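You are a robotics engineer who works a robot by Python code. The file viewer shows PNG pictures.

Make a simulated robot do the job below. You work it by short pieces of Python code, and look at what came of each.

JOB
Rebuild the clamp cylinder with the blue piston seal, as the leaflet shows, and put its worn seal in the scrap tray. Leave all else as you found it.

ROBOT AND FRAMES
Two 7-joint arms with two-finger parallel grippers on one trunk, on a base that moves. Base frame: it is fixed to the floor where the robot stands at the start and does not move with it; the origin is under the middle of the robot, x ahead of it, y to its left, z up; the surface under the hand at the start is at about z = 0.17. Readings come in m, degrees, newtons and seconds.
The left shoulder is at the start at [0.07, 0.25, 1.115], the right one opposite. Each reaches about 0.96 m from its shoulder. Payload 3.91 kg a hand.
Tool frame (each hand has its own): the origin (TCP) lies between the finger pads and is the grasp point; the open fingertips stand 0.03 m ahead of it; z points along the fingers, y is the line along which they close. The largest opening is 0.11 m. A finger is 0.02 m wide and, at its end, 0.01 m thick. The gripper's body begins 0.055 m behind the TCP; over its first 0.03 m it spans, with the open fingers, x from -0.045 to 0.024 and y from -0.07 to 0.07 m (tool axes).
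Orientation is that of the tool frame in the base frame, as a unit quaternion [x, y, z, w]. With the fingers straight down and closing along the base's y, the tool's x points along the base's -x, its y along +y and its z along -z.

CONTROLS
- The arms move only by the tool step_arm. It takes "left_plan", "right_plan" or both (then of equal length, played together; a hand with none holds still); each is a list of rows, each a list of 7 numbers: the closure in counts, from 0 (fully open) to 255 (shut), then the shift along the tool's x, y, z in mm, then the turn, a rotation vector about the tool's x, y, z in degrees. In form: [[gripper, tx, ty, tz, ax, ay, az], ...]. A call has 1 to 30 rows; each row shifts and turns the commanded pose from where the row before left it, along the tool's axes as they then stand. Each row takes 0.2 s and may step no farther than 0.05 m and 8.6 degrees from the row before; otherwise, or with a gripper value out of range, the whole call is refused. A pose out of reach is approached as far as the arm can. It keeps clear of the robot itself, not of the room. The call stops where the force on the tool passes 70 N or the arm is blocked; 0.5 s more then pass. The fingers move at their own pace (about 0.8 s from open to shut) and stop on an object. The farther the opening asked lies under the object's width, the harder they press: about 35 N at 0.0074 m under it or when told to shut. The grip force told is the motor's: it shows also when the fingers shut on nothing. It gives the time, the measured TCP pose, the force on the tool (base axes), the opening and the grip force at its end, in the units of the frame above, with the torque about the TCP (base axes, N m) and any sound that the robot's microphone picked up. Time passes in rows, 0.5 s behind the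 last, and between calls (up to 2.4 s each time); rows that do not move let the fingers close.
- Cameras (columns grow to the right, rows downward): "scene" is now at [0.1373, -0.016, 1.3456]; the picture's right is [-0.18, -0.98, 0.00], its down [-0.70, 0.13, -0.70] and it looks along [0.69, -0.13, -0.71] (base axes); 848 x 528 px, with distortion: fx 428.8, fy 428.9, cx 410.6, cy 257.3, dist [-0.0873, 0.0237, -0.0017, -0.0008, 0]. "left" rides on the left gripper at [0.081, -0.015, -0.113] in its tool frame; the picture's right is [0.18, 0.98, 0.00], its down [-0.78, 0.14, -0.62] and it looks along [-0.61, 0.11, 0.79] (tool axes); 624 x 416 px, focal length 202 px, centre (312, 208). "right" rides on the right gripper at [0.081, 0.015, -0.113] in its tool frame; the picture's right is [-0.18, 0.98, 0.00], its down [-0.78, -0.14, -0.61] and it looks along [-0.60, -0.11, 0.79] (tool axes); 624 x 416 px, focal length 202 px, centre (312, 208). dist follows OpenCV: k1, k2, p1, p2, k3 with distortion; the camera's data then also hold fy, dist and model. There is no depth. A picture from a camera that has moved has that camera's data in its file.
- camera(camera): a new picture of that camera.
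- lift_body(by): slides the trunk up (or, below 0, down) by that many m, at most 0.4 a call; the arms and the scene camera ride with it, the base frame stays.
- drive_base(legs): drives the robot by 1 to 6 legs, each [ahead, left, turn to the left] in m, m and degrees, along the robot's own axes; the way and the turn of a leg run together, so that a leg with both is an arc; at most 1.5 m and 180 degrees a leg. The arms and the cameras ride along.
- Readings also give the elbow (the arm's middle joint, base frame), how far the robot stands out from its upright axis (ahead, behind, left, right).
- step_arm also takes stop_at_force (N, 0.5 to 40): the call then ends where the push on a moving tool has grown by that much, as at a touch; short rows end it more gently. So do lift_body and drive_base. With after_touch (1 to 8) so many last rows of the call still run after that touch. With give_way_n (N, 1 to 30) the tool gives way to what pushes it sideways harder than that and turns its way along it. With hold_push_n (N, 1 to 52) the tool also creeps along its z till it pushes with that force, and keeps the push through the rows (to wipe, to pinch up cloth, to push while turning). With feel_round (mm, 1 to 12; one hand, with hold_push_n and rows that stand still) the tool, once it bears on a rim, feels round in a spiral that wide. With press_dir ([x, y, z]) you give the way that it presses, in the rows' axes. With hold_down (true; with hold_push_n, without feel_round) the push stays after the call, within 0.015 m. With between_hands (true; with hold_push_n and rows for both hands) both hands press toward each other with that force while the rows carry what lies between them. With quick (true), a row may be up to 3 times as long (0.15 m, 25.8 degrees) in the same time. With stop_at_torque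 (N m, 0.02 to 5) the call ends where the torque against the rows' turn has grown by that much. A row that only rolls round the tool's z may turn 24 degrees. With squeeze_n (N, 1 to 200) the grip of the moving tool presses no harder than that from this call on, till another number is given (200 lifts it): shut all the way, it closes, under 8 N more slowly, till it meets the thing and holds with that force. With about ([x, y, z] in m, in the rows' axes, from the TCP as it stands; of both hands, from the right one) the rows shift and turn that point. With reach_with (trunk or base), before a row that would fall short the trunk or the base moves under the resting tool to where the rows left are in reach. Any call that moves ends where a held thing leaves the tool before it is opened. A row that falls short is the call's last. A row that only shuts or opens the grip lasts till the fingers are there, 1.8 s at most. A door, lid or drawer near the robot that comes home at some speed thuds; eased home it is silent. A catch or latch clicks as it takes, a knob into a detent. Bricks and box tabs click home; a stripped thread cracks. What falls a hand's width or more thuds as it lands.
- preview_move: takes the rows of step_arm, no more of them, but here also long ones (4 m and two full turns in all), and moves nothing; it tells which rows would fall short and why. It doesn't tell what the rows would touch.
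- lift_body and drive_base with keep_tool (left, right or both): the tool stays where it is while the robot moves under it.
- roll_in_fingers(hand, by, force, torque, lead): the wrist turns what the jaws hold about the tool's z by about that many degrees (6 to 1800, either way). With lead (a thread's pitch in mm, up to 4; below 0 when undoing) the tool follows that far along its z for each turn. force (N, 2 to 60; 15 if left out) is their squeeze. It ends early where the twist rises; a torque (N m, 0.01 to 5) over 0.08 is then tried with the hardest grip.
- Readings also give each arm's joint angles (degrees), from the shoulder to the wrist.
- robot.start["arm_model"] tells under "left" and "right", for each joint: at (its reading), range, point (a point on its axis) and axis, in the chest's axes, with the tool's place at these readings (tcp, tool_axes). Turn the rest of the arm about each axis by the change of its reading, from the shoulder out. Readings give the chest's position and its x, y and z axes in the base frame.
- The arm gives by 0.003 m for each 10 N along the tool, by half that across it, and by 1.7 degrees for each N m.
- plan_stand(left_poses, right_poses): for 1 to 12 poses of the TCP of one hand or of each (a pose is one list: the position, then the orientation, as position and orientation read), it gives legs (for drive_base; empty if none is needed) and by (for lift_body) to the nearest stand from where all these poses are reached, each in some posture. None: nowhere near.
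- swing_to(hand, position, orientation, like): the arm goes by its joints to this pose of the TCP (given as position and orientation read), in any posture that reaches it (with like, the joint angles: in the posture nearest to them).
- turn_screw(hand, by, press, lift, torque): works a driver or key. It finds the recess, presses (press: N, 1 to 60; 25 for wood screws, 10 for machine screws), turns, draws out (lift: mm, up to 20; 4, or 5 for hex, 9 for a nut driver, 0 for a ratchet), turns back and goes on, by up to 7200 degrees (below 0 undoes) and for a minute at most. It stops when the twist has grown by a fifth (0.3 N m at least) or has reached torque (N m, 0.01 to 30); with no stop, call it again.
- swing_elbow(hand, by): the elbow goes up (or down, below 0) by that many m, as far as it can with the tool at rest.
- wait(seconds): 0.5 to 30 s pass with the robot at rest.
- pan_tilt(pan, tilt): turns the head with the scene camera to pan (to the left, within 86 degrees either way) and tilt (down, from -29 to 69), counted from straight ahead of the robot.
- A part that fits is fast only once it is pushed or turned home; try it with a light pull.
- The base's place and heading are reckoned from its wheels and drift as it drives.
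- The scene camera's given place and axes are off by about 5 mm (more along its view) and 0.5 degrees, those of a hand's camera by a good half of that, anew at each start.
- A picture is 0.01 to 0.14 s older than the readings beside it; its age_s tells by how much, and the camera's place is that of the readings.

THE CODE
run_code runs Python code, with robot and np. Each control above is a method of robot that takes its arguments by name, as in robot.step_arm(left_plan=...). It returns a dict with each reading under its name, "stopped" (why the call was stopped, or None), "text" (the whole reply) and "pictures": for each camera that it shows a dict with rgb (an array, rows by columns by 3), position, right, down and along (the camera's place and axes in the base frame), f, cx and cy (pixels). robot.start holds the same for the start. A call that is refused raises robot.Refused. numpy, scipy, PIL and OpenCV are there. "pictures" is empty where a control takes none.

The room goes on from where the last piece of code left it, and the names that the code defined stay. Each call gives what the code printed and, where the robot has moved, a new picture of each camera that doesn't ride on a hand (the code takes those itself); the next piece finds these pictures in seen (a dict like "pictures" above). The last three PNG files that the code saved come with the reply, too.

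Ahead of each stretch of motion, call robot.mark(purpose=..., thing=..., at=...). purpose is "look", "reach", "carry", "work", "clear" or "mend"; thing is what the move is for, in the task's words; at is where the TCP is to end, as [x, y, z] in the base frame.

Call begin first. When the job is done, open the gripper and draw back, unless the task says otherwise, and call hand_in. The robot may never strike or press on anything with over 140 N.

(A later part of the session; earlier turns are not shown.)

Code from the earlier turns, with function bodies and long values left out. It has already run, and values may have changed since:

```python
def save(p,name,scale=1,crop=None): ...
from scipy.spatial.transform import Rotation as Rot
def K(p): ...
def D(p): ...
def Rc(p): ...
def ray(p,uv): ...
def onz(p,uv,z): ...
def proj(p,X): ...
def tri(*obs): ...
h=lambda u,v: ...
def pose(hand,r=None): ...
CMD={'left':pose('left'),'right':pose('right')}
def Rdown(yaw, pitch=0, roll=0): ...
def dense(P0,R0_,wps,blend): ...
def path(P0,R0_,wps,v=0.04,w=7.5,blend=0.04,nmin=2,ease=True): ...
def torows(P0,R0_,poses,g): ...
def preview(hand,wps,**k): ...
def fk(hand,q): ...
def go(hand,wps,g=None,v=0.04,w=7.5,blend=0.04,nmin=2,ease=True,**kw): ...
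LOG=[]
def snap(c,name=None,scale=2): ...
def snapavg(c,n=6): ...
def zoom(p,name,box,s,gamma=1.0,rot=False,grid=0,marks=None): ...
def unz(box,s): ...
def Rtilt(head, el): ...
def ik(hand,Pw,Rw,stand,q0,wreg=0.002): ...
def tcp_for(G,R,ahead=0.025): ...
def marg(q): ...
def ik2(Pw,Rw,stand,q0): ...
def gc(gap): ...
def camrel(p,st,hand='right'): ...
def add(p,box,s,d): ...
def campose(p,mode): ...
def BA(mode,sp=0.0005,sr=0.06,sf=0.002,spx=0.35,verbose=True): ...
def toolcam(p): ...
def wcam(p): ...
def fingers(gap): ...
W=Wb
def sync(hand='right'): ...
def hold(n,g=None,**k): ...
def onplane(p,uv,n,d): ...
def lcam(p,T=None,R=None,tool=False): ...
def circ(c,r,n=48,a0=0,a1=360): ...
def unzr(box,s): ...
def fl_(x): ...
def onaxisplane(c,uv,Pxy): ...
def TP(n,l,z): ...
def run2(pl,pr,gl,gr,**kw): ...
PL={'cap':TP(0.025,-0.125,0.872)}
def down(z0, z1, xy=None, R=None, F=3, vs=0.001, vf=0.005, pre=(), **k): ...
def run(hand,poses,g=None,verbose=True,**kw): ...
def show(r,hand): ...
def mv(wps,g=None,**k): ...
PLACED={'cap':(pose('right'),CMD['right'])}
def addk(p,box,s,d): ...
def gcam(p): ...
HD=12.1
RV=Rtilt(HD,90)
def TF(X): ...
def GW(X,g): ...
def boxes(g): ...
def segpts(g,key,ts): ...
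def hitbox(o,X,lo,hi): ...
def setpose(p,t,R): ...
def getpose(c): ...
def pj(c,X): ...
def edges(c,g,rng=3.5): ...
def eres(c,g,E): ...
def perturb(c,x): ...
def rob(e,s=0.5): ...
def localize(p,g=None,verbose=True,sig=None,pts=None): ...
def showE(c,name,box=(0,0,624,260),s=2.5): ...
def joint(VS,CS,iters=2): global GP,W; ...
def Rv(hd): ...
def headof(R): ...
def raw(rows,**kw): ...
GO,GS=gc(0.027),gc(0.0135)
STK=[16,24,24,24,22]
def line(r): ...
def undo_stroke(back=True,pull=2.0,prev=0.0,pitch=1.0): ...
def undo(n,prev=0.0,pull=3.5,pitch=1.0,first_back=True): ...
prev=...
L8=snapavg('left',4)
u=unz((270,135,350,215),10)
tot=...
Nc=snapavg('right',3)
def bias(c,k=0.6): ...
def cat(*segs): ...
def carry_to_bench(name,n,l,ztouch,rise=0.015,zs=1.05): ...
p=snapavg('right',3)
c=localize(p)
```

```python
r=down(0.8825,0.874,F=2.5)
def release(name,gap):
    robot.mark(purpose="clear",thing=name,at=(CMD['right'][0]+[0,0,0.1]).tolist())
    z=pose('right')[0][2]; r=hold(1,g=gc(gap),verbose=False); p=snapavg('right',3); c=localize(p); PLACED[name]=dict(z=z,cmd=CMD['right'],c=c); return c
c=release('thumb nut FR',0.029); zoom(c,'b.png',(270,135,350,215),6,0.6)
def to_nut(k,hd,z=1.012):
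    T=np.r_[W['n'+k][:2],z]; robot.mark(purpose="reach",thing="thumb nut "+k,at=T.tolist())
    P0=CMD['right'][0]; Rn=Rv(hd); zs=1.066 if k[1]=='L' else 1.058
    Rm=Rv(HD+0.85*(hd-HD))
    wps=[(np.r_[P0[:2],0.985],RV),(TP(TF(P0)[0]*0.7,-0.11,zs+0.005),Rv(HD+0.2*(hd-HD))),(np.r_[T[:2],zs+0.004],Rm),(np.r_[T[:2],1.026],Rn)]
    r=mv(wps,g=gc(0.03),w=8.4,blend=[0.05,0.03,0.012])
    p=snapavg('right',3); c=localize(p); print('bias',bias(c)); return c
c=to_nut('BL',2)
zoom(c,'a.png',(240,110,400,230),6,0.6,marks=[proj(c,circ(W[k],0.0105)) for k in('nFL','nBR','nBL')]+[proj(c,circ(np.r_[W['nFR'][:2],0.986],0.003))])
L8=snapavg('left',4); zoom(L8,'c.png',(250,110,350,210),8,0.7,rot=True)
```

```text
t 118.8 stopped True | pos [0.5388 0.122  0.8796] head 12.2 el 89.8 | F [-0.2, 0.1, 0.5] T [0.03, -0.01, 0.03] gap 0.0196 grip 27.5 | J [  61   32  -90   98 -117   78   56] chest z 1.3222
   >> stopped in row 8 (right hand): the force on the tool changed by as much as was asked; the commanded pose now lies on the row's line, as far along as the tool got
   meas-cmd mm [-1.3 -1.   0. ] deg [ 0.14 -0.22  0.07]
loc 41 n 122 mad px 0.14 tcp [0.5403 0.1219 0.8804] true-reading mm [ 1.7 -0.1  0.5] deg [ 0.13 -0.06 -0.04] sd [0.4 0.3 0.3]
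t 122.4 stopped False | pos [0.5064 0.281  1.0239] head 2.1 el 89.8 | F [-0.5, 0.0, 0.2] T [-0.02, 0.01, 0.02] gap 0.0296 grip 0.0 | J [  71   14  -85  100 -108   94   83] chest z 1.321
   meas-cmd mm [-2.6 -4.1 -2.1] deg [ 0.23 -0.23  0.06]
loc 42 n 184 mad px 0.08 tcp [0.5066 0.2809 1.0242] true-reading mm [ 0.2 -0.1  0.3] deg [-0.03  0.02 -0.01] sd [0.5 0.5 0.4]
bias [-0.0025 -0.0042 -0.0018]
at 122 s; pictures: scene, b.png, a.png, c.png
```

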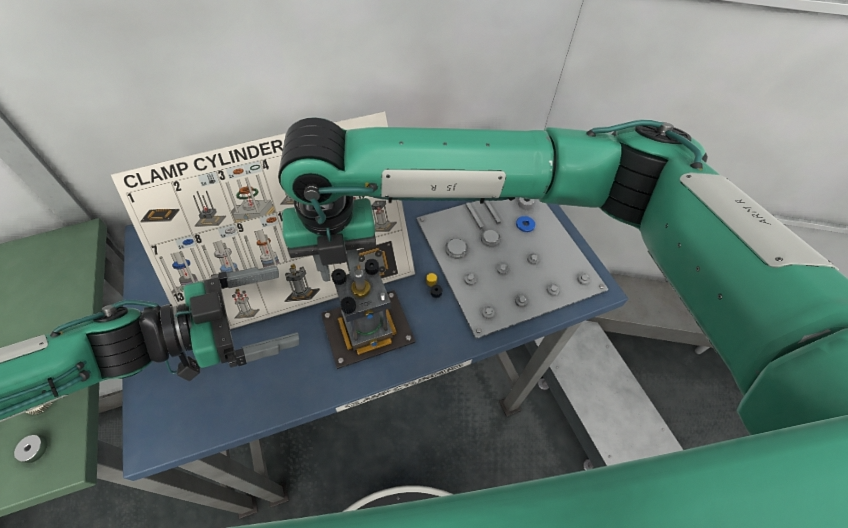

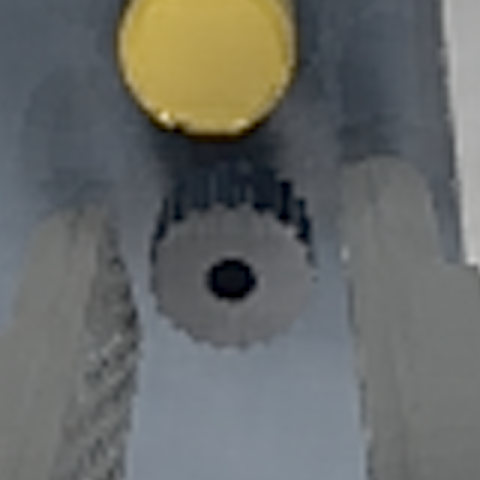

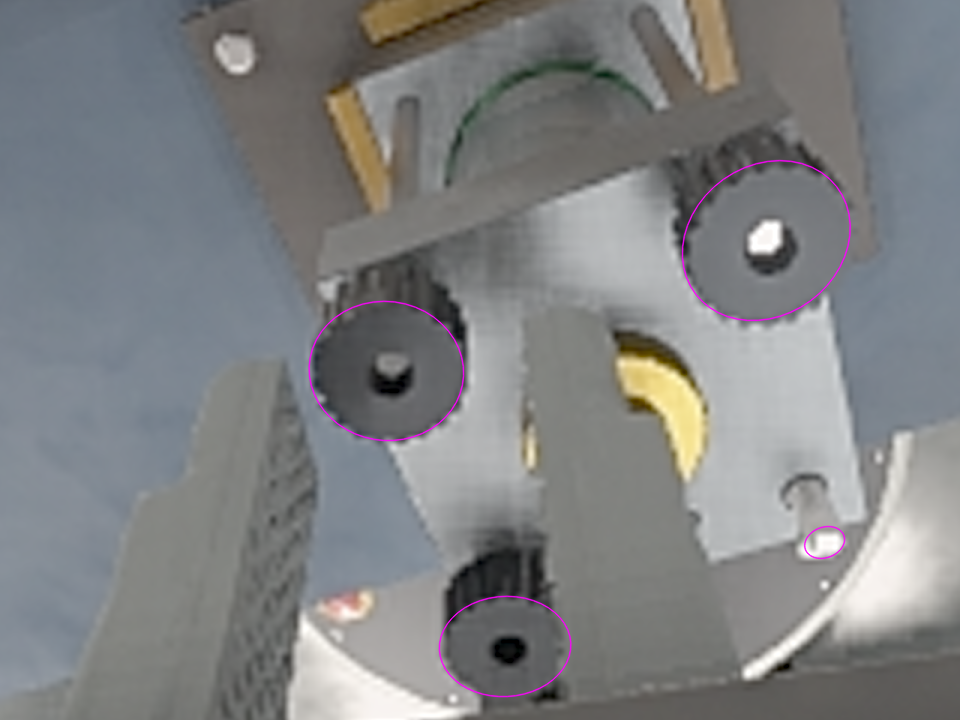

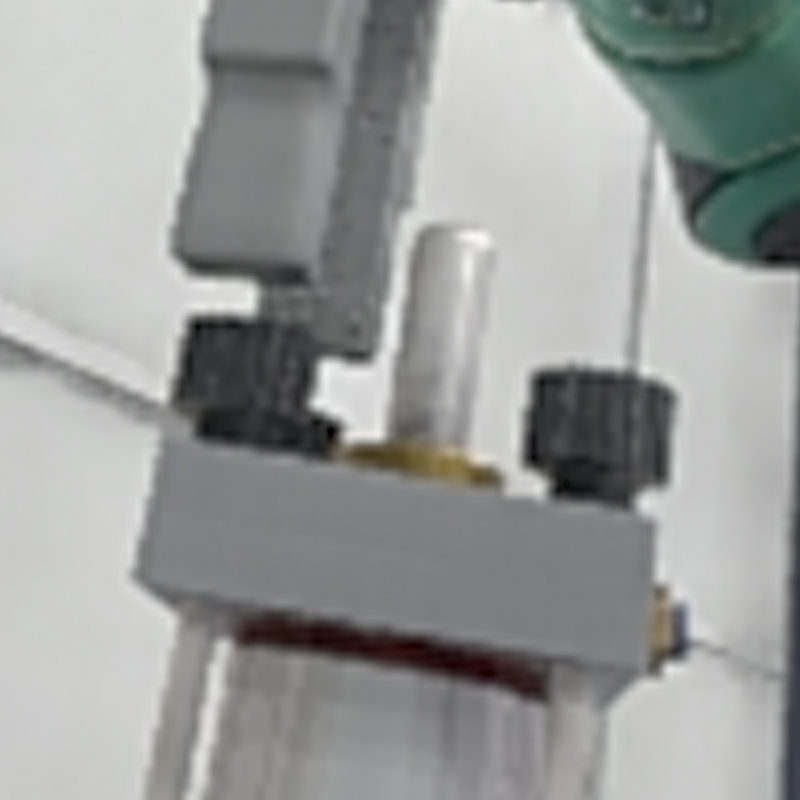

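```python
def seat_on(T,R,tol=0.0012,**k):
    r=mv([(T,R)],v=0.006,verbose=False,**k); p=snapavg('right',2); c=localize(p); d=c['tcp']-T; print('off',np.round(1000*d,1)); bias(c,0.7); return c
def unscrew(k,n=14):
    T=np.r_[W['n'+k][:2],1.012]; robot.mark(purpose="work",thing="thumb nut "+k,at=T.tolist())
    P_,R_=CMD['right']; d=1000*R_.inv().apply(T-P_); done=0
    while done<n:
        rows=[]
        if done==0 and np.linalg.norm(d)>0.4: rows+=[[GO,*d,0,0,0]]
        for i in range(min(2,n-done)):
            if done: rows+=[[GO,0,0,0,0,0,0]]+[[GO,0,0,0,0,0,a] for a in STK]
            rows+=[[GS,0,0,0,0,0,0]]+[[GS,0,0,0,0,0,-a] for a in STK]; done+=1
        if done==n: rows+=[[GS,0,0,-3.5,0,0,0]]
        r=raw(rows,squeeze_n=200); print(done*110,line(r))
        if r['stopped'] or np.linalg.norm(r['right_ft_force'])>14: break
    return r
c=seat_on(np.r_[W['nBL'][:2],1.012],Rv(2))
if np.linalg.norm(c['tcp'][:2]-W['nBL'][:2])<0.003:
    r=unscrew('BL')
    p=snapavg('right',3); c=localize(p); zoom(c,'a.png',(270,135,350,215),8,0.6)
    L8=snapavg('left',4); zoom(L8,'c.png',(250,110,350,210),8,0.7,rot=True)
```

```text
loc 44 n 182 mad px 0.08 tcp [0.5096 0.2854 1.0126] true-reading mm [0.1 0.3 0.1] deg [-0.02  0.02 -0.08] sd [0.5 0.5 0.4]
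off [0.6 0.2 0.6]
220 z 1.0124 hd 112 F [-0.8, -2.2, 0.2] Tz 0.0 gap 0.0194  []
440 z 1.0124 hd 112 F [0.2, -3.1, 1.7] Tz -0.03 gap 0.0194  []
660 z 1.0117 hd 112 F [0.9, -0.3, 0.2] Tz -0.03 gap 0.0198  []
880 z 1.0122 hd 112 F [-0.6, -1.0, 1.2] Tz -0.03 gap 0.0198  []
1100 z 1.0131 hd 112 F [1.0, -1.7, 0.2] Tz -0.01 gap 0.0199  []
1320 z 1.0133 hd 112 F [-1.7, -3.2, 0.8] Tz -0.02 gap 0.0194  []
1540 z 1.0178 hd 112 F [-0.9, -1.0, -0.1] Tz -0.01 gap 0.0194  []
loc 45 n 96 mad px 0.09 tcp [0.5092 0.2867 1.0169] true-reading mm [ 0.1  0.7 -0.9] deg [ 0.05 -0.01 -0.  ] sd [0.6 0.6 0.7]
at 171 s; pictures: scene, a.png, c.png
```

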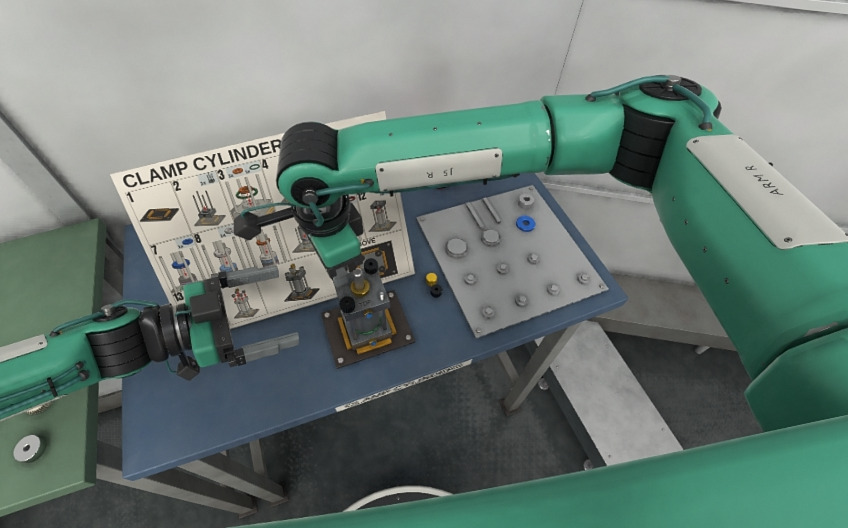

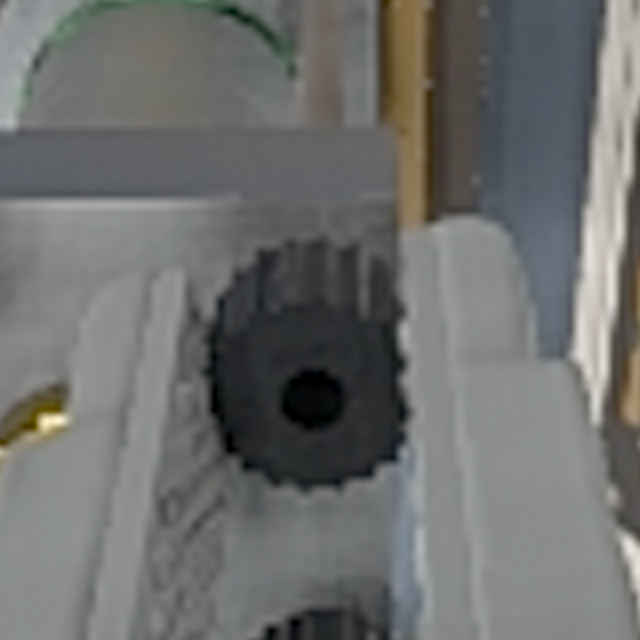

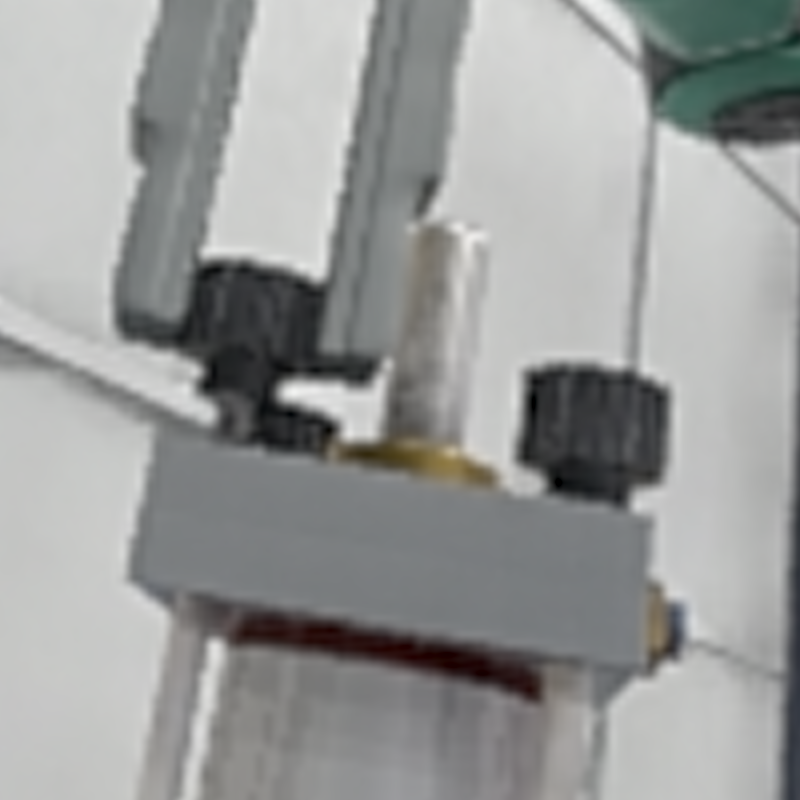

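```python
bias(c,0.3)
def park_nut(name,n):
    r=carry_to_bench(name,n,-0.14,0.877,zs=1.072)
    p=snapavg('right',2); c=localize(p); bias(c,0.4)
    r=down(0.8805,0.872,PL[name],F=2.5)
    return release(name,0.029)
c=park_nut('thumb nut BL',-0.007); zoom(c,'b.png',(260,105,360,215),6,0.6)
c=to_nut('FL',92)
zoom(c,'a.png',(240,110,400,230),6,0.6,marks=[proj(c,circ(W[k],0.0105)) for k in('nFL','nBR')]+[proj(c,circ(np.r_[W[k][:2],0.986],0.003)) for k in ('nFR','nBL')])
```

```text
t 175.3 stopped False | pos [0.5112 0.1191 0.8859] head 12.1 el 90.0 | F [0.1, -0.7, 0.5] T [0.0, 0.01, 0.02] gap 0.0194 grip 27.2 | J [  65   34  -96  103 -116   76   61] chest z 1.3223
   meas-cmd mm [0.1 2.9 0.9] deg [ 0.23  0.02 -0.04]
loc 47 n 159 mad px 0.11 tcp [0.512  0.1193 0.8849] true-reading mm [ 0.8  0.2 -1. ] deg [ 0.03 -0.04  0.01] sd [0.3 0.3 0.3]
t 177.1 stopped True | pos [0.5123 0.1167 0.8776] head 12.1 el 90.0 | F [0.7, 0.1, -0.2] T [-0.02, 0.03, 0.01] gap 0.0194 grip 27.3 | J [  64   34  -96  102 -116   75   61] chest z 1.3223
   >> stopped in row 6 (right hand): the force on the tool changed by as much as was asked; the commanded pose now lies on the row's line, as far along as the tool got
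   meas-cmd mm [1.2 0.5 0. ] deg [ 0.23  0.02 -0.04]
loc 48 n 142 mad px 0.12 tcp [0.5114 0.1163 0.8776] true-reading mm [-0.8  0.1 -0.3] deg [-0.06  0.03 -0.08] sd [0.3 0.2 0.3]
t 181.2 stopped False | pos [0.4579 0.2721 1.0252] head 91.9 el 89.7 | F [0.0, -0.1, 0.2] T [-0.03, 0.0, -0.01] gap 0.0292 grip 0.0 | J [  78   15  -94  109 -103   87    2] chest z 1.3234
   meas-cmd mm [-0.8 -2.1 -0.8] deg [ 0.32  0.01 -0.06]
loc 49 n 86 mad px 0.08 tcp [0.4574 0.273  1.0245] true-reading mm [-0.5  0.9 -0.7] deg [ 0.05  0.03 -0.  ] sd [0.6 0.6 0.7]
bias [-0.0013 -0.0012 -0.0015]
at 181 s; pictures: scene, b.png, a.png
```

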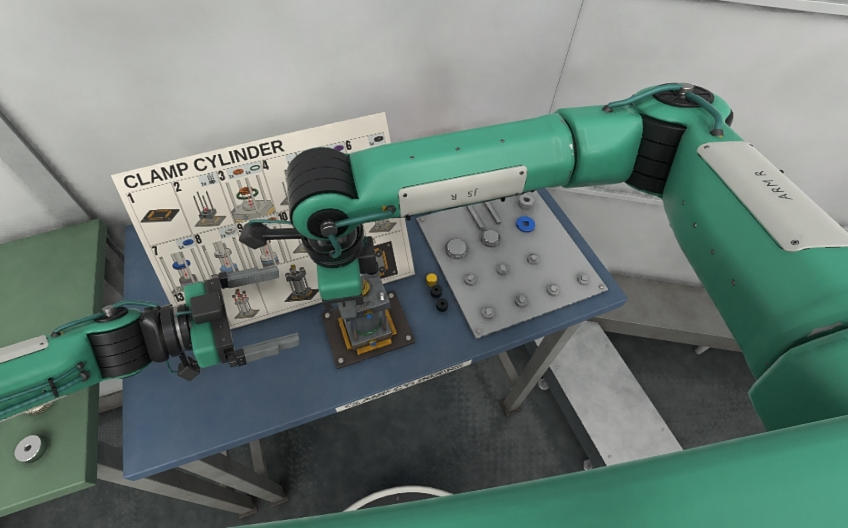

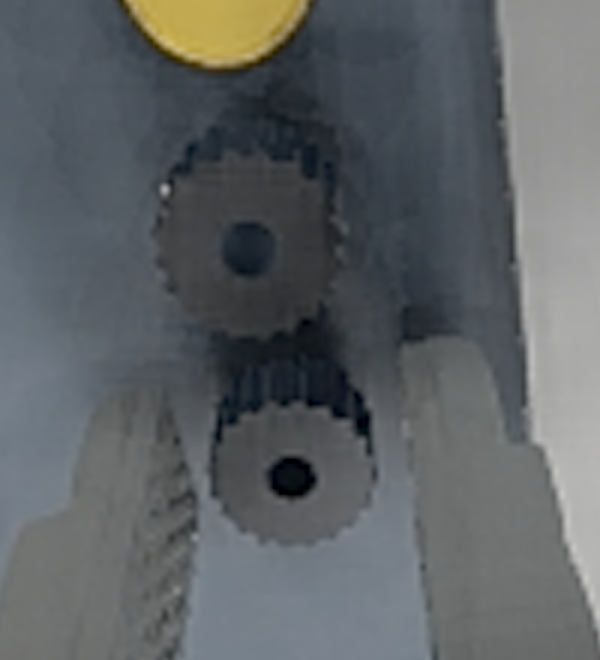

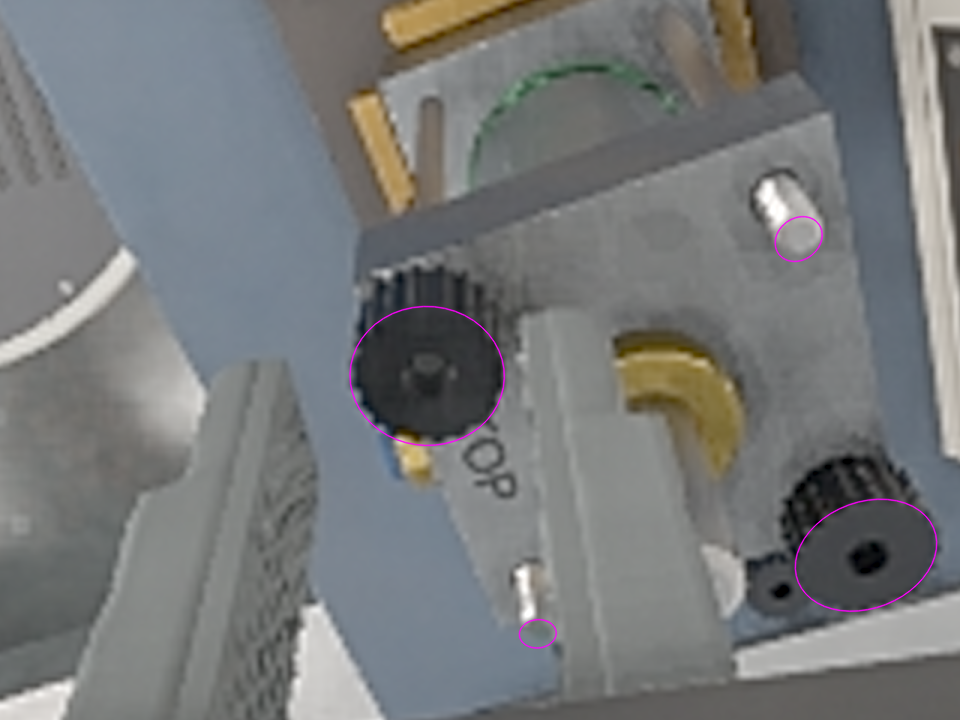

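```python
c=seat_on(np.r_[W['nFL'][:2],1.012],Rv(92))
if np.linalg.norm(c['tcp'][:2]-W['nFL'][:2])<0.003:
    r=unscrew('FL')
    p=snapavg('right',3); c=localize(p); zoom(c,'a.png',(270,135,350,215),6,0.6)
    L8=snapavg('left',4); zoom(L8,'c.png',(250,110,350,210),6,0.7,rot=True)
```

```text
loc 50 n 85 mad px 0.09 tcp [0.4592 0.2746 1.0136] true-reading mm [ 0.4 -0.  -0.4] deg [ 0.   -0.01  0.01] sd [0.6 0.5 0.7]
off [0.5 0.3 1.6]
220 z 1.0116 hd 202 F [-1.7, -0.7, -0.1] Tz -0.03 gap 0.0191  []
440 z 1.0121 hd 202 F [-1.2, 2.6, 0.0] Tz 0.01 gap 0.0191  []
660 z 1.0121 hd 202 F [-1.0, 2.7, 3.2] Tz -0.02 gap 0.0194  []
880 z 1.0121 hd 202 F [-1.5, 0.1, 2.0] Tz -0.02 gap 0.0196  []
1100 z 1.0124 hd 202 F [-2.3, 1.9, 0.1] Tz 0.0 gap 0.0197  []
1320 z 1.0122 hd 202 F [1.2, 2.3, 5.6] Tz -0.01 gap 0.0198  []
1540 z 1.0151 hd 202 F [0.7, 1.3, -1.0] Tz -0.02 gap 0.0198  []
loc 51 n 246 mad px 0.09 tcp [0.4588 0.2744 1.0154] true-reading mm [-0.9  1.2  0.3] deg [-0.04 -0.05 -0.06] sd [0.4 0.3 0.4]
at 230 s; pictures: scene, a.png, c.png
```

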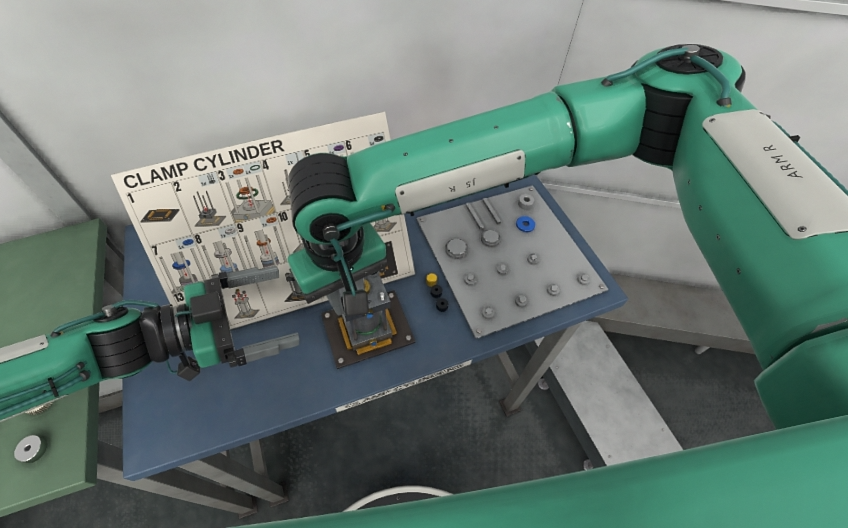

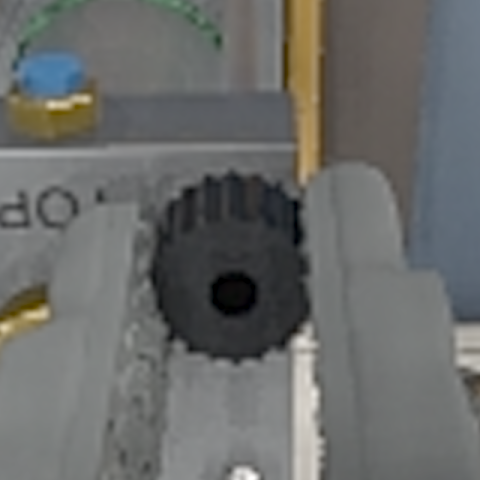

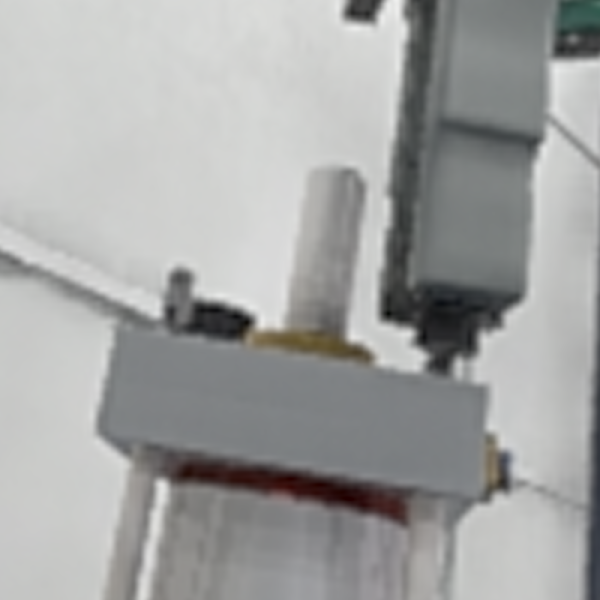

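```python
def carry_to_bench(name,n,l,ztouch,hd,rise=0.015,zs=1.072):
    P0,R0_=CMD['right']; T=TP(n,l,ztouch); PL[name]=T; Rn=Rv(hd)
    robot.mark(purpose="carry",thing=name,at=T.tolist())
    ps=cat(([(P0+[0,0,rise],R0_)],dict(v=0.005,ease=False)),([(np.r_[P0[:2],zs+0.005],R0_),(TP(n*0.7,l+0.01,zs),Rn),(T+[0,0,0.08],Rn),(T+[0,0,0.008],Rn)],dict(w=8.4,blend=[0.012,0.04,0.03])))
    return run('right',ps)
def park_nut(name,n,hd,zs=1.072):
    r=carry_to_bench(name,n,-0.14,0.877,hd,zs=zs)
    p=snapavg('right',2); c=localize(p); bias(c,0.25)
    r=down(0.881,0.872,PL[name],F=2.5)
    return release(name,0.029)
def to_nut(k,hd,z=1.012):
    T=np.r_[W['n'+k][:2],z]; robot.mark(purpose="reach",thing="thumb nut "+k,at=T.tolist())
    P0,R0_=CMD['right']; h0=(headof(R0_)+30)%360-30; zs=1.066 if k[1]=='L' else 1.058
    wps=[(np.r_[P0[:2],0.985],R0_),(TP(TF(P0)[0]*0.7,-0.11,zs+0.005),Rv(h0+0.2*(hd-h0))),(np.r_[T[:2],zs+0.004],Rv(h0+0.9*(hd-h0))),(np.r_[T[:2],1.026],Rv(hd))]
    r=mv(wps,g=gc(0.03),w=8.4,blend=[0.05,0.03,0.012])
    p=snapavg('right',3); c=localize(p); print('bias',bias(c,0.4)); return c
bias(c,0.3)
c=park_nut('thumb nut FL',-0.036,HD+180); zoom(c,'b.png',(260,125,360,225),6,0.6)
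c=to_nut('BR',92)
zoom(c,'a.png',(220,60,400,230),5,0.6,marks=[proj(c,circ(W[k],0.0105)) for k in('nBR',)]+[proj(c,circ(np.r_[W[k][:2],0.986],0.003)) for k in ('nFR','nBL','nFL')])
```

```text
t 232.9 stopped False | pos [0.4858 0.1111 0.8852] head -168.1 el 90.0 | F [-0.2, 0.1, -1.2] T [-0.01, -0.01, 0.04] gap 0.0198 grip 27.4 | J [  74   34 -109  108 -113   68 -112] chest z 1.3243
   meas-cmd mm [3.1 0.9 0.2] deg [ 0.11  0.01 -0.17]
loc 53 n 180 mad px 0.12 tcp [0.485  0.1118 0.885 ] true-reading mm [-0.8  0.7 -0.2] deg [ 0.18  0.06 -0.07] sd [0.3 0.2 0.2]
t 235.0 stopped True | pos [0.4843 0.1101 0.8772] head -168.1 el 90.0 | F [0.0, 0.1, -0.5] T [0.0, -0.02, 0.01] gap 0.0198 grip 27.5 | J [  73   34 -109  107 -114   67 -112] chest z 1.3243
   >> stopped in row 8 (right hand): the force on the tool changed by as much as was asked; the commanded pose now lies on the row's line, as far along as the tool got
   meas-cmd mm [ 1.6 -0.1  0. ] deg [ 0.11  0.01 -0.17]
loc 54 n 166 mad px 0.10 tcp [0.4845 0.1111 0.8764] true-reading mm [-0.5  0.8 -0.1] deg [ 0.07  0.   -0.11] sd [0.2 0.2 0.2]
t 239.6 stopped False | pos [0.5212 0.2362 1.0251] head 92.1 el 89.4 | F [0.1, 0.2, 0.9] T [-0.04, -0.02, 0.0] gap 0.0298 grip 0.0 | J [  82   20  -96  103 -100   82   -8] chest z 1.3211
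   meas-cmd mm [ 1.   1.8 -0.9] deg [ 0.65 -0.15  0.11]
loc 55 n 131 mad px 0.10 tcp [0.5211 0.2355 1.0262] true-reading mm [-0.1 -0.7  1.1] deg [-0.07 -0.02 -0.09] sd [0.6 0.5 0.5]
bias [0.0009 0.0011 0.0002]
at 240 s; pictures: scene, b.png, a.png
```

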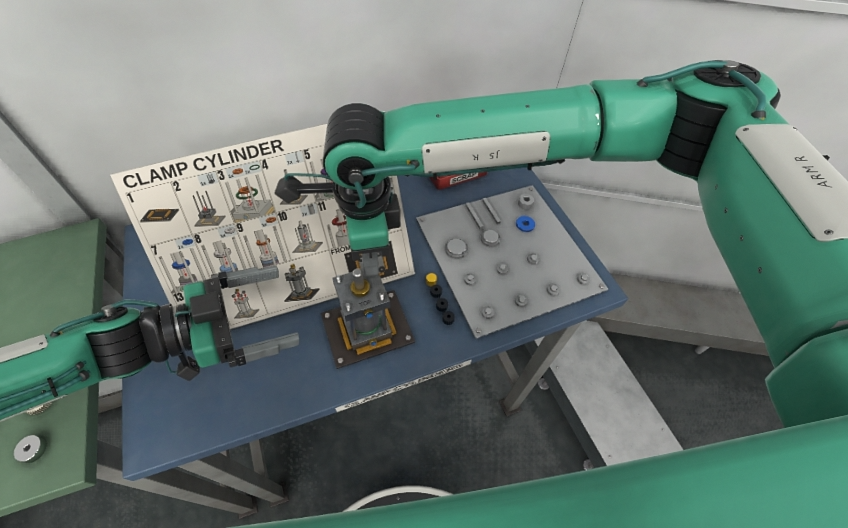

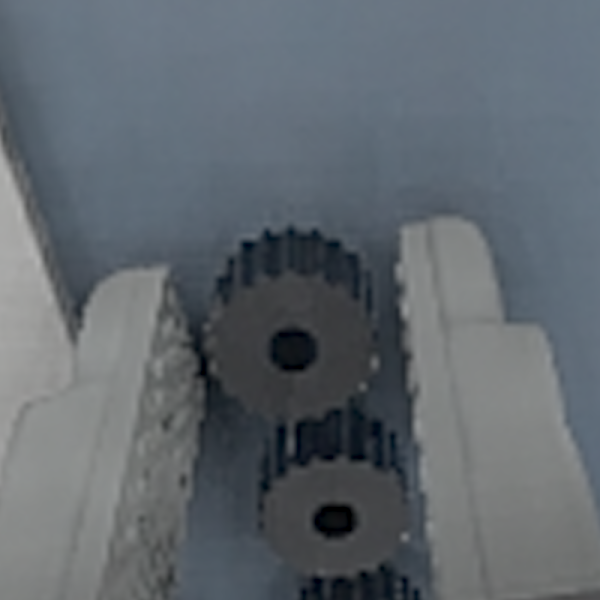

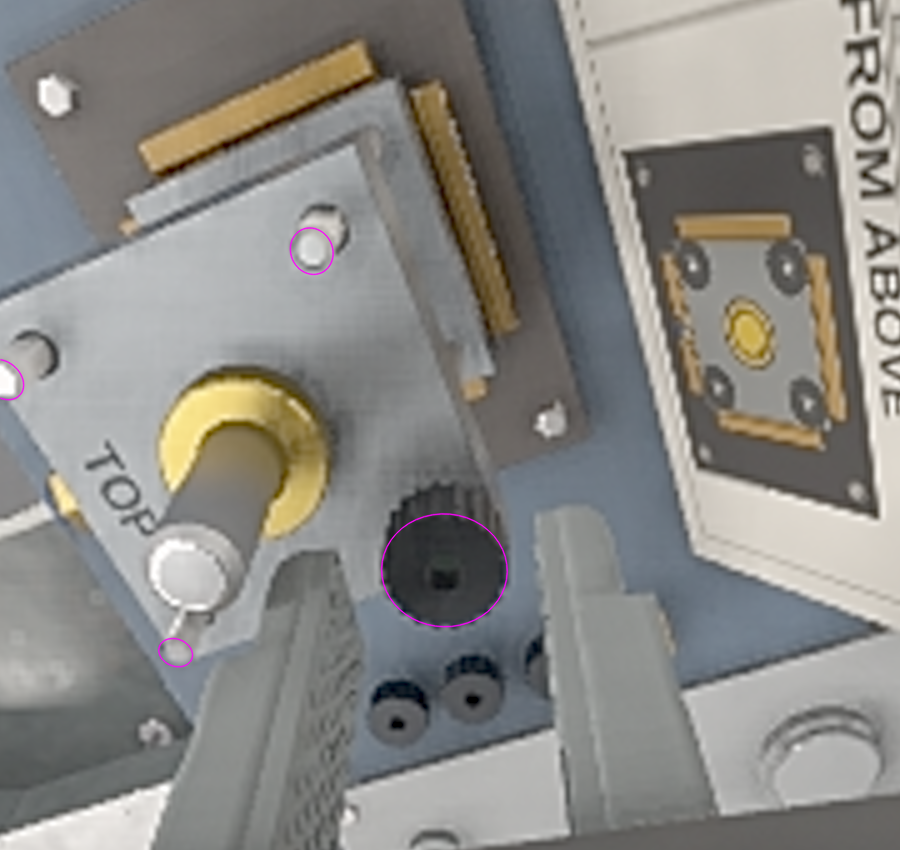

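```python
def bias(c,k=0.6,kr=None):
    d=c['tcp']-CMD['right'][0]; e=(c['Rt']*CMD['right'][1].inv()).as_rotvec(); kr=k if kr is None else kr
    CMD['right']=(CMD['right'][0]+k*d,Rot.from_rotvec(kr*e)*CMD['right'][1]); return np.round(np.r_[1000*d,np.degrees(e)],2)
print(bias(c,0,0.7))
c=seat_on(np.r_[W['nBR'][:2],1.012],Rv(92))
if np.linalg.norm(c['tcp'][:2]-W['nBR'][:2])<0.003:
    r=unscrew('BR')
    p=snapavg('right',3); c=localize(p); zoom(c,'a.png',(270,135,350,215),6,0.6)
    L8=snapavg('left',4); zoom(L8,'c.png',(250,110,350,210),6,0.7,rot=True)
```

```text
[ 0.53  0.66  0.12  0.58 -0.17  0.01]
loc 56 n 131 mad px 0.07 tcp [0.5201 0.2338 1.0118] true-reading mm [-0.5  0.7  0.8] deg [ 0.02  0.   -0.03] sd [0.5 0.5 0.4]
off [-0.1 -0.6 -0.2]
220 z 1.0112 hd 202 F [1.3, 2.1, 0.3] Tz -0.03 gap 0.0194  []
440 z 1.0132 hd 202 F [3.2, 1.1, 0.9] Tz 0.01 gap 0.0192  []
660 z 1.0119 hd 202 F [1.2, 1.3, 0.6] Tz 0.03 gap 0.0195  []
880 z 1.0128 hd 202 F [0.1, 1.6, -0.5] Tz -0.01 gap 0.0195  []
1100 z 1.0125 hd 202 F [3.7, -1.4, 2.0] Tz -0.03 gap 0.0197  []
1320 z 1.0117 hd 202 F [-0.2, -1.2, -0.3] Tz -0.03 gap 0.0201  []
1540 z 1.0144 hd 202 F [-0.1, -0.1, -0.2] Tz 0.0 gap 0.0201  []
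loc 57 n 297 mad px 0.12 tcp [0.5201 0.2347 1.0151] true-reading mm [-2.   1.1  0.7] deg [ 0.06  0.03 -0.14] sd [0.4 0.3 0.4]
at 288 s; pictures: scene, a.png, c.png
```

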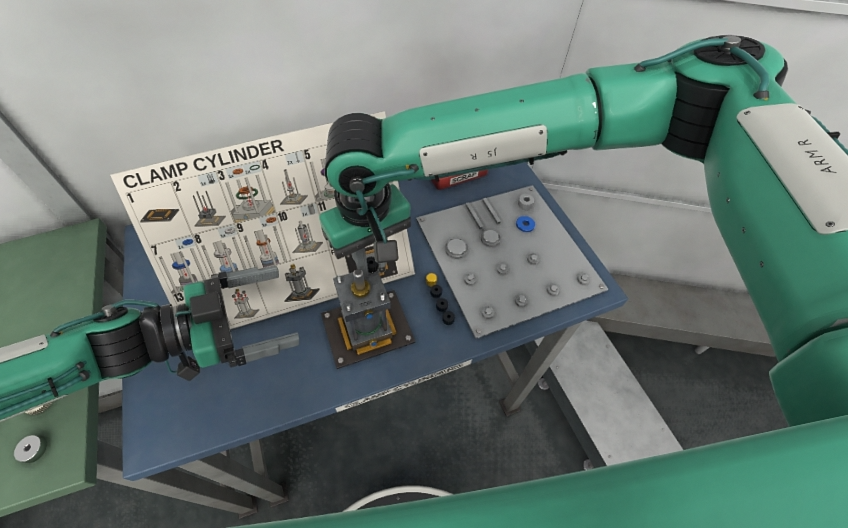

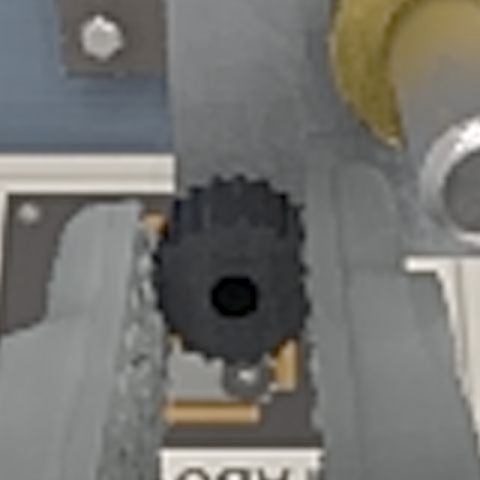

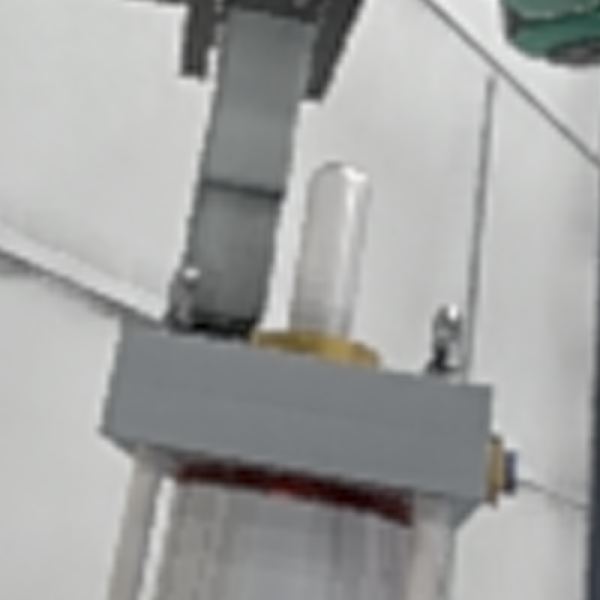

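```python
bias(c,0.3)
c=park_nut('thumb nut BR',-0.065,HD+180,zs=1.06); zoom(c,'b.png',(260,125,360,225),6,0.6)
RN=Rv(HD+180); CX=TP(0.0006,-0.0003,0)[:2]; print(CX)
robot.mark(purpose="reach",thing="brass gland",at=[CX[0],CX[1],1.004])
P0=CMD['right'][0]
r=mv([(np.r_[P0[:2],0.985],RN),(TP(-0.04,-0.11,1.07),RN),(np.r_[CX,1.07],RN),(np.r_[CX,1.035],RN)],g=gc(0.04),blend=[0.05,0.03,0.012])
p=snapavg('right',3); c=localize(p); print(bias(c,0.5)); G0=c
zoom(c,'a.png',(245,110,385,230),8,0.6,marks=[proj(c,circ(np.r_[CX,0.980],0.0135)),proj(c,circ(np.r_[CX,1.02],0.0055))]+[proj(c,circ(np.r_[W[k][:2],0.986],0.003)) for k in ('nFR','nBL','nFL','nBR')])
```

```text
t 291.2 stopped False | pos [0.4521 0.1029 0.8845] head -167.8 el 89.7 | F [-0.4, 0.1, -1.5] T [0.03, -0.01, 0.01] gap 0.0201 grip 27.5 | J [  74   36 -112  112 -116   67 -108] chest z 1.3257
   meas-cmd mm [-2.3 -1.2 -0.5] deg [-0.25  0.2   0.07]
loc 59 n 156 mad px 0.10 tcp [0.4526 0.1024 0.8844] true-reading mm [ 0.5 -0.5 -0.1] deg [ 0.15  0.01 -0.26] sd [0.3 0.4 0.2]
t 293.2 stopped True | pos [0.4555 0.104  0.8782] head -167.8 el 89.8 | F [-0.2, 0.7, 1.7] T [0.03, 0.01, 0.01] gap 0.0201 grip 27.5 | J [  74   35 -112  111 -116   67 -108] chest z 1.3257
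   >> stopped in row 8 (right hand): the force on the tool changed by as much as was asked; the commanded pose now lies on the row's line, as far along as the tool got
   meas-cmd mm [ 1.1 -0.1  0. ] deg [-0.11  0.16  0.12]
loc 60 n 156 mad px 0.09 tcp [0.4548 0.1037 0.8779] true-reading mm [-0.4  0.2 -0.6] deg [ 0.08  0.02 -0.16] sd [0.2 0.3 0.3]
[0.4892 0.2544]
t 296.5 stopped False | pos [0.491  0.2551 1.034 ] head -167.8 el 90.1 | F [0.4, -0.9, 0.0] T [-0.01, 0.0, 0.02] gap 0.0399 grip 0.0 | J [  86   17 -101  106  -97   79 -102] chest z 1.326
   meas-cmd mm [ 1.8  0.7 -1. ] deg [ 0.13 -0.1   0.07]
loc 61 n 262 mad px 0.06 tcp [0.4901 0.2557 1.0342] true-reading mm [-0.9  0.6  0.2] deg [-0.02  0.02 -0.2 ] sd [0.4 0.3 0.4]
[ 0.82  1.27 -0.77  0.11 -0.08 -0.12]
at 296 s; pictures: scene, b.png, a.png
```

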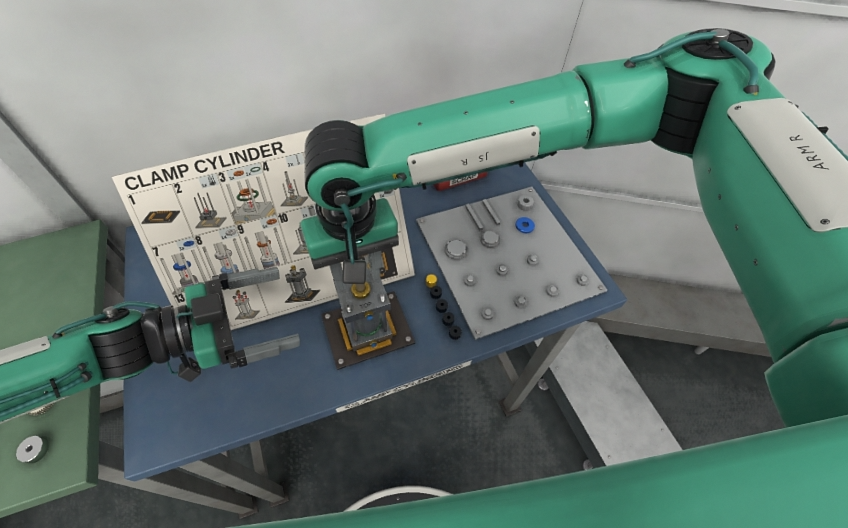

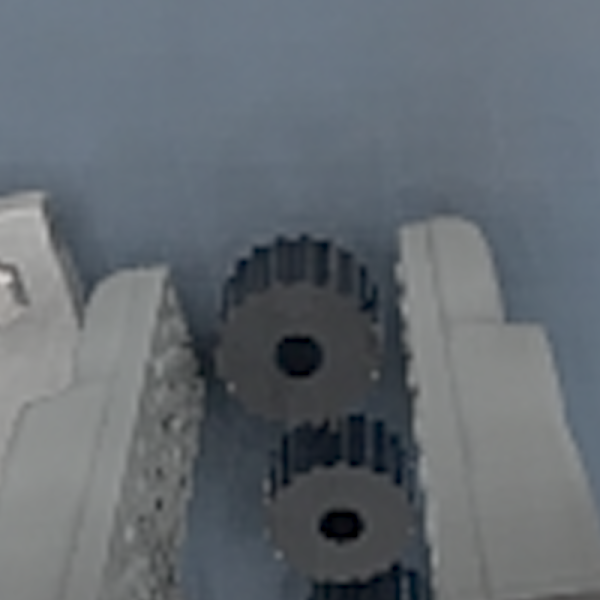

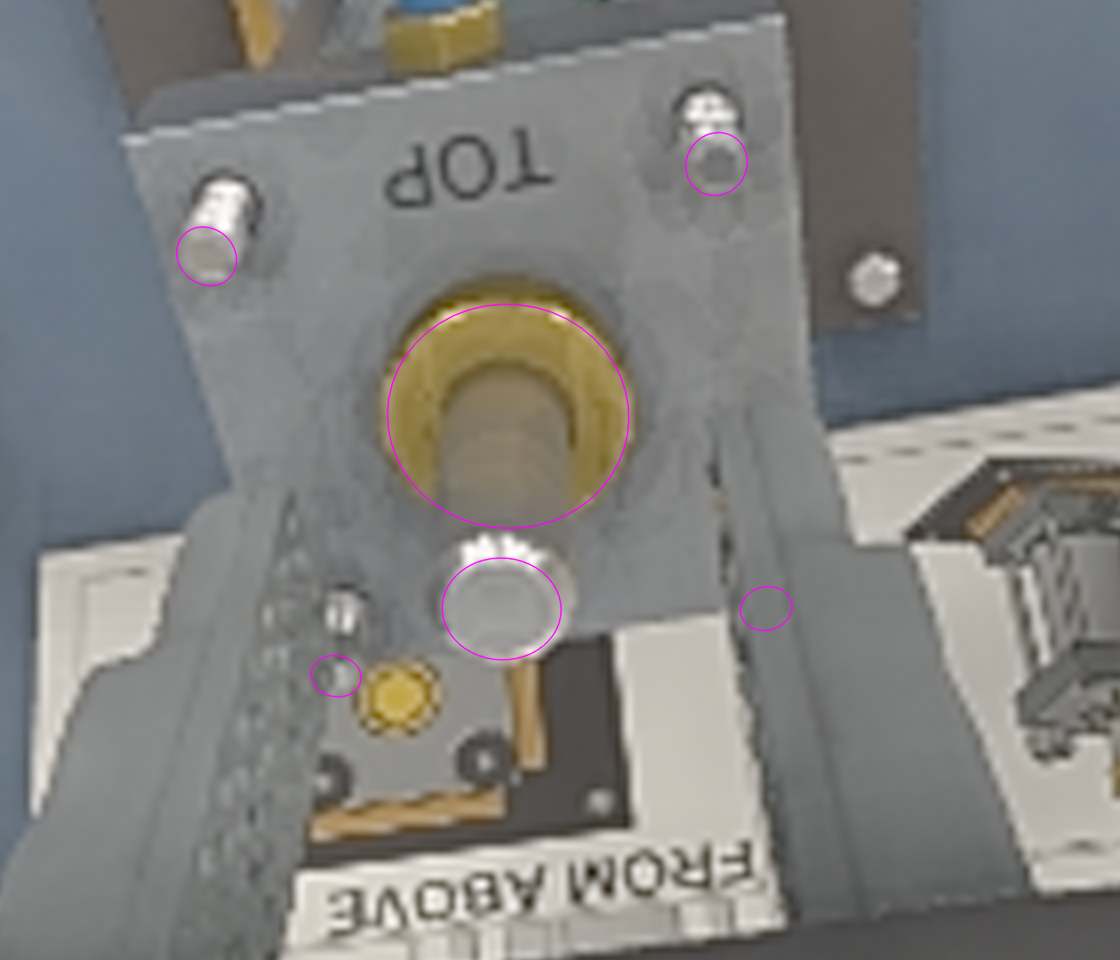

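```python
r=mv([(np.r_[CX,1.0042],RN)],v=0.008,verbose=False)
r=hold(1,g=255,squeeze_n=20)
p=snapavg('right',3); c=localize(p); G1=c; print(bias(c,0.5)); zoom(c,'a.png',(255,130,375,230),6,0.6)
robot.mark(purpose="carry",thing="brass gland",at=[CX[0],CX[1],1.075])
r=mv([(np.r_[CX,1.014],RN)],v=0.003,stop_at_force=7)
p=snapavg('right',3); c=localize(p); zoom(c,'b.png',(255,130,375,230),6,0.6)
L8=snapavg('left',4); zoom(L8,'c.png',(250,100,350,200),8,0.7,rot=True)
```

```text
t 299.3 stopped False | pos [0.4888 0.2529 1.0044] head -167.9 el 89.8 | F [0.4, 0.2, -0.4] T [0.03, -0.01, -0.04] gap 0.0273 grip 20.8 | J [  84   16 -103  105 -100   77 -102] chest z 1.326
   meas-cmd mm [-0.4 -1.5  0.2] deg [-0.14  0.22 -0.04]
loc 62 n 243 mad px 0.06 tcp [0.4888 0.2546 1.004 ] true-reading mm [-0.   1.7 -0.4] deg [ 0.03 -0.03 -0.13] sd [0.4 0.3 0.3]
[-0.46  0.2  -0.2  -0.11  0.19 -0.16]
t 300.7 stopped False | pos [0.4899 0.2534 1.0131] head -168.1 el 89.8 | F [0.2, -0.6, 0.4] T [0.0, 0.01, 0.01] gap 0.0273 grip 20.8 | J [  85   17 -102  105  -99   78 -102] chest z 1.326
   meas-cmd mm [ 0.7 -1.  -0.9] deg [-0.14  0.22 -0.17]
loc 63 n 252 mad px 0.05 tcp [0.4894 0.2542 1.0136] true-reading mm [-0.5  0.8  0.5] deg [-0.01 -0.   -0.01] sd [0.4 0.3 0.3]
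at 301 s; pictures: scene, a.png, b.png, c.png
```

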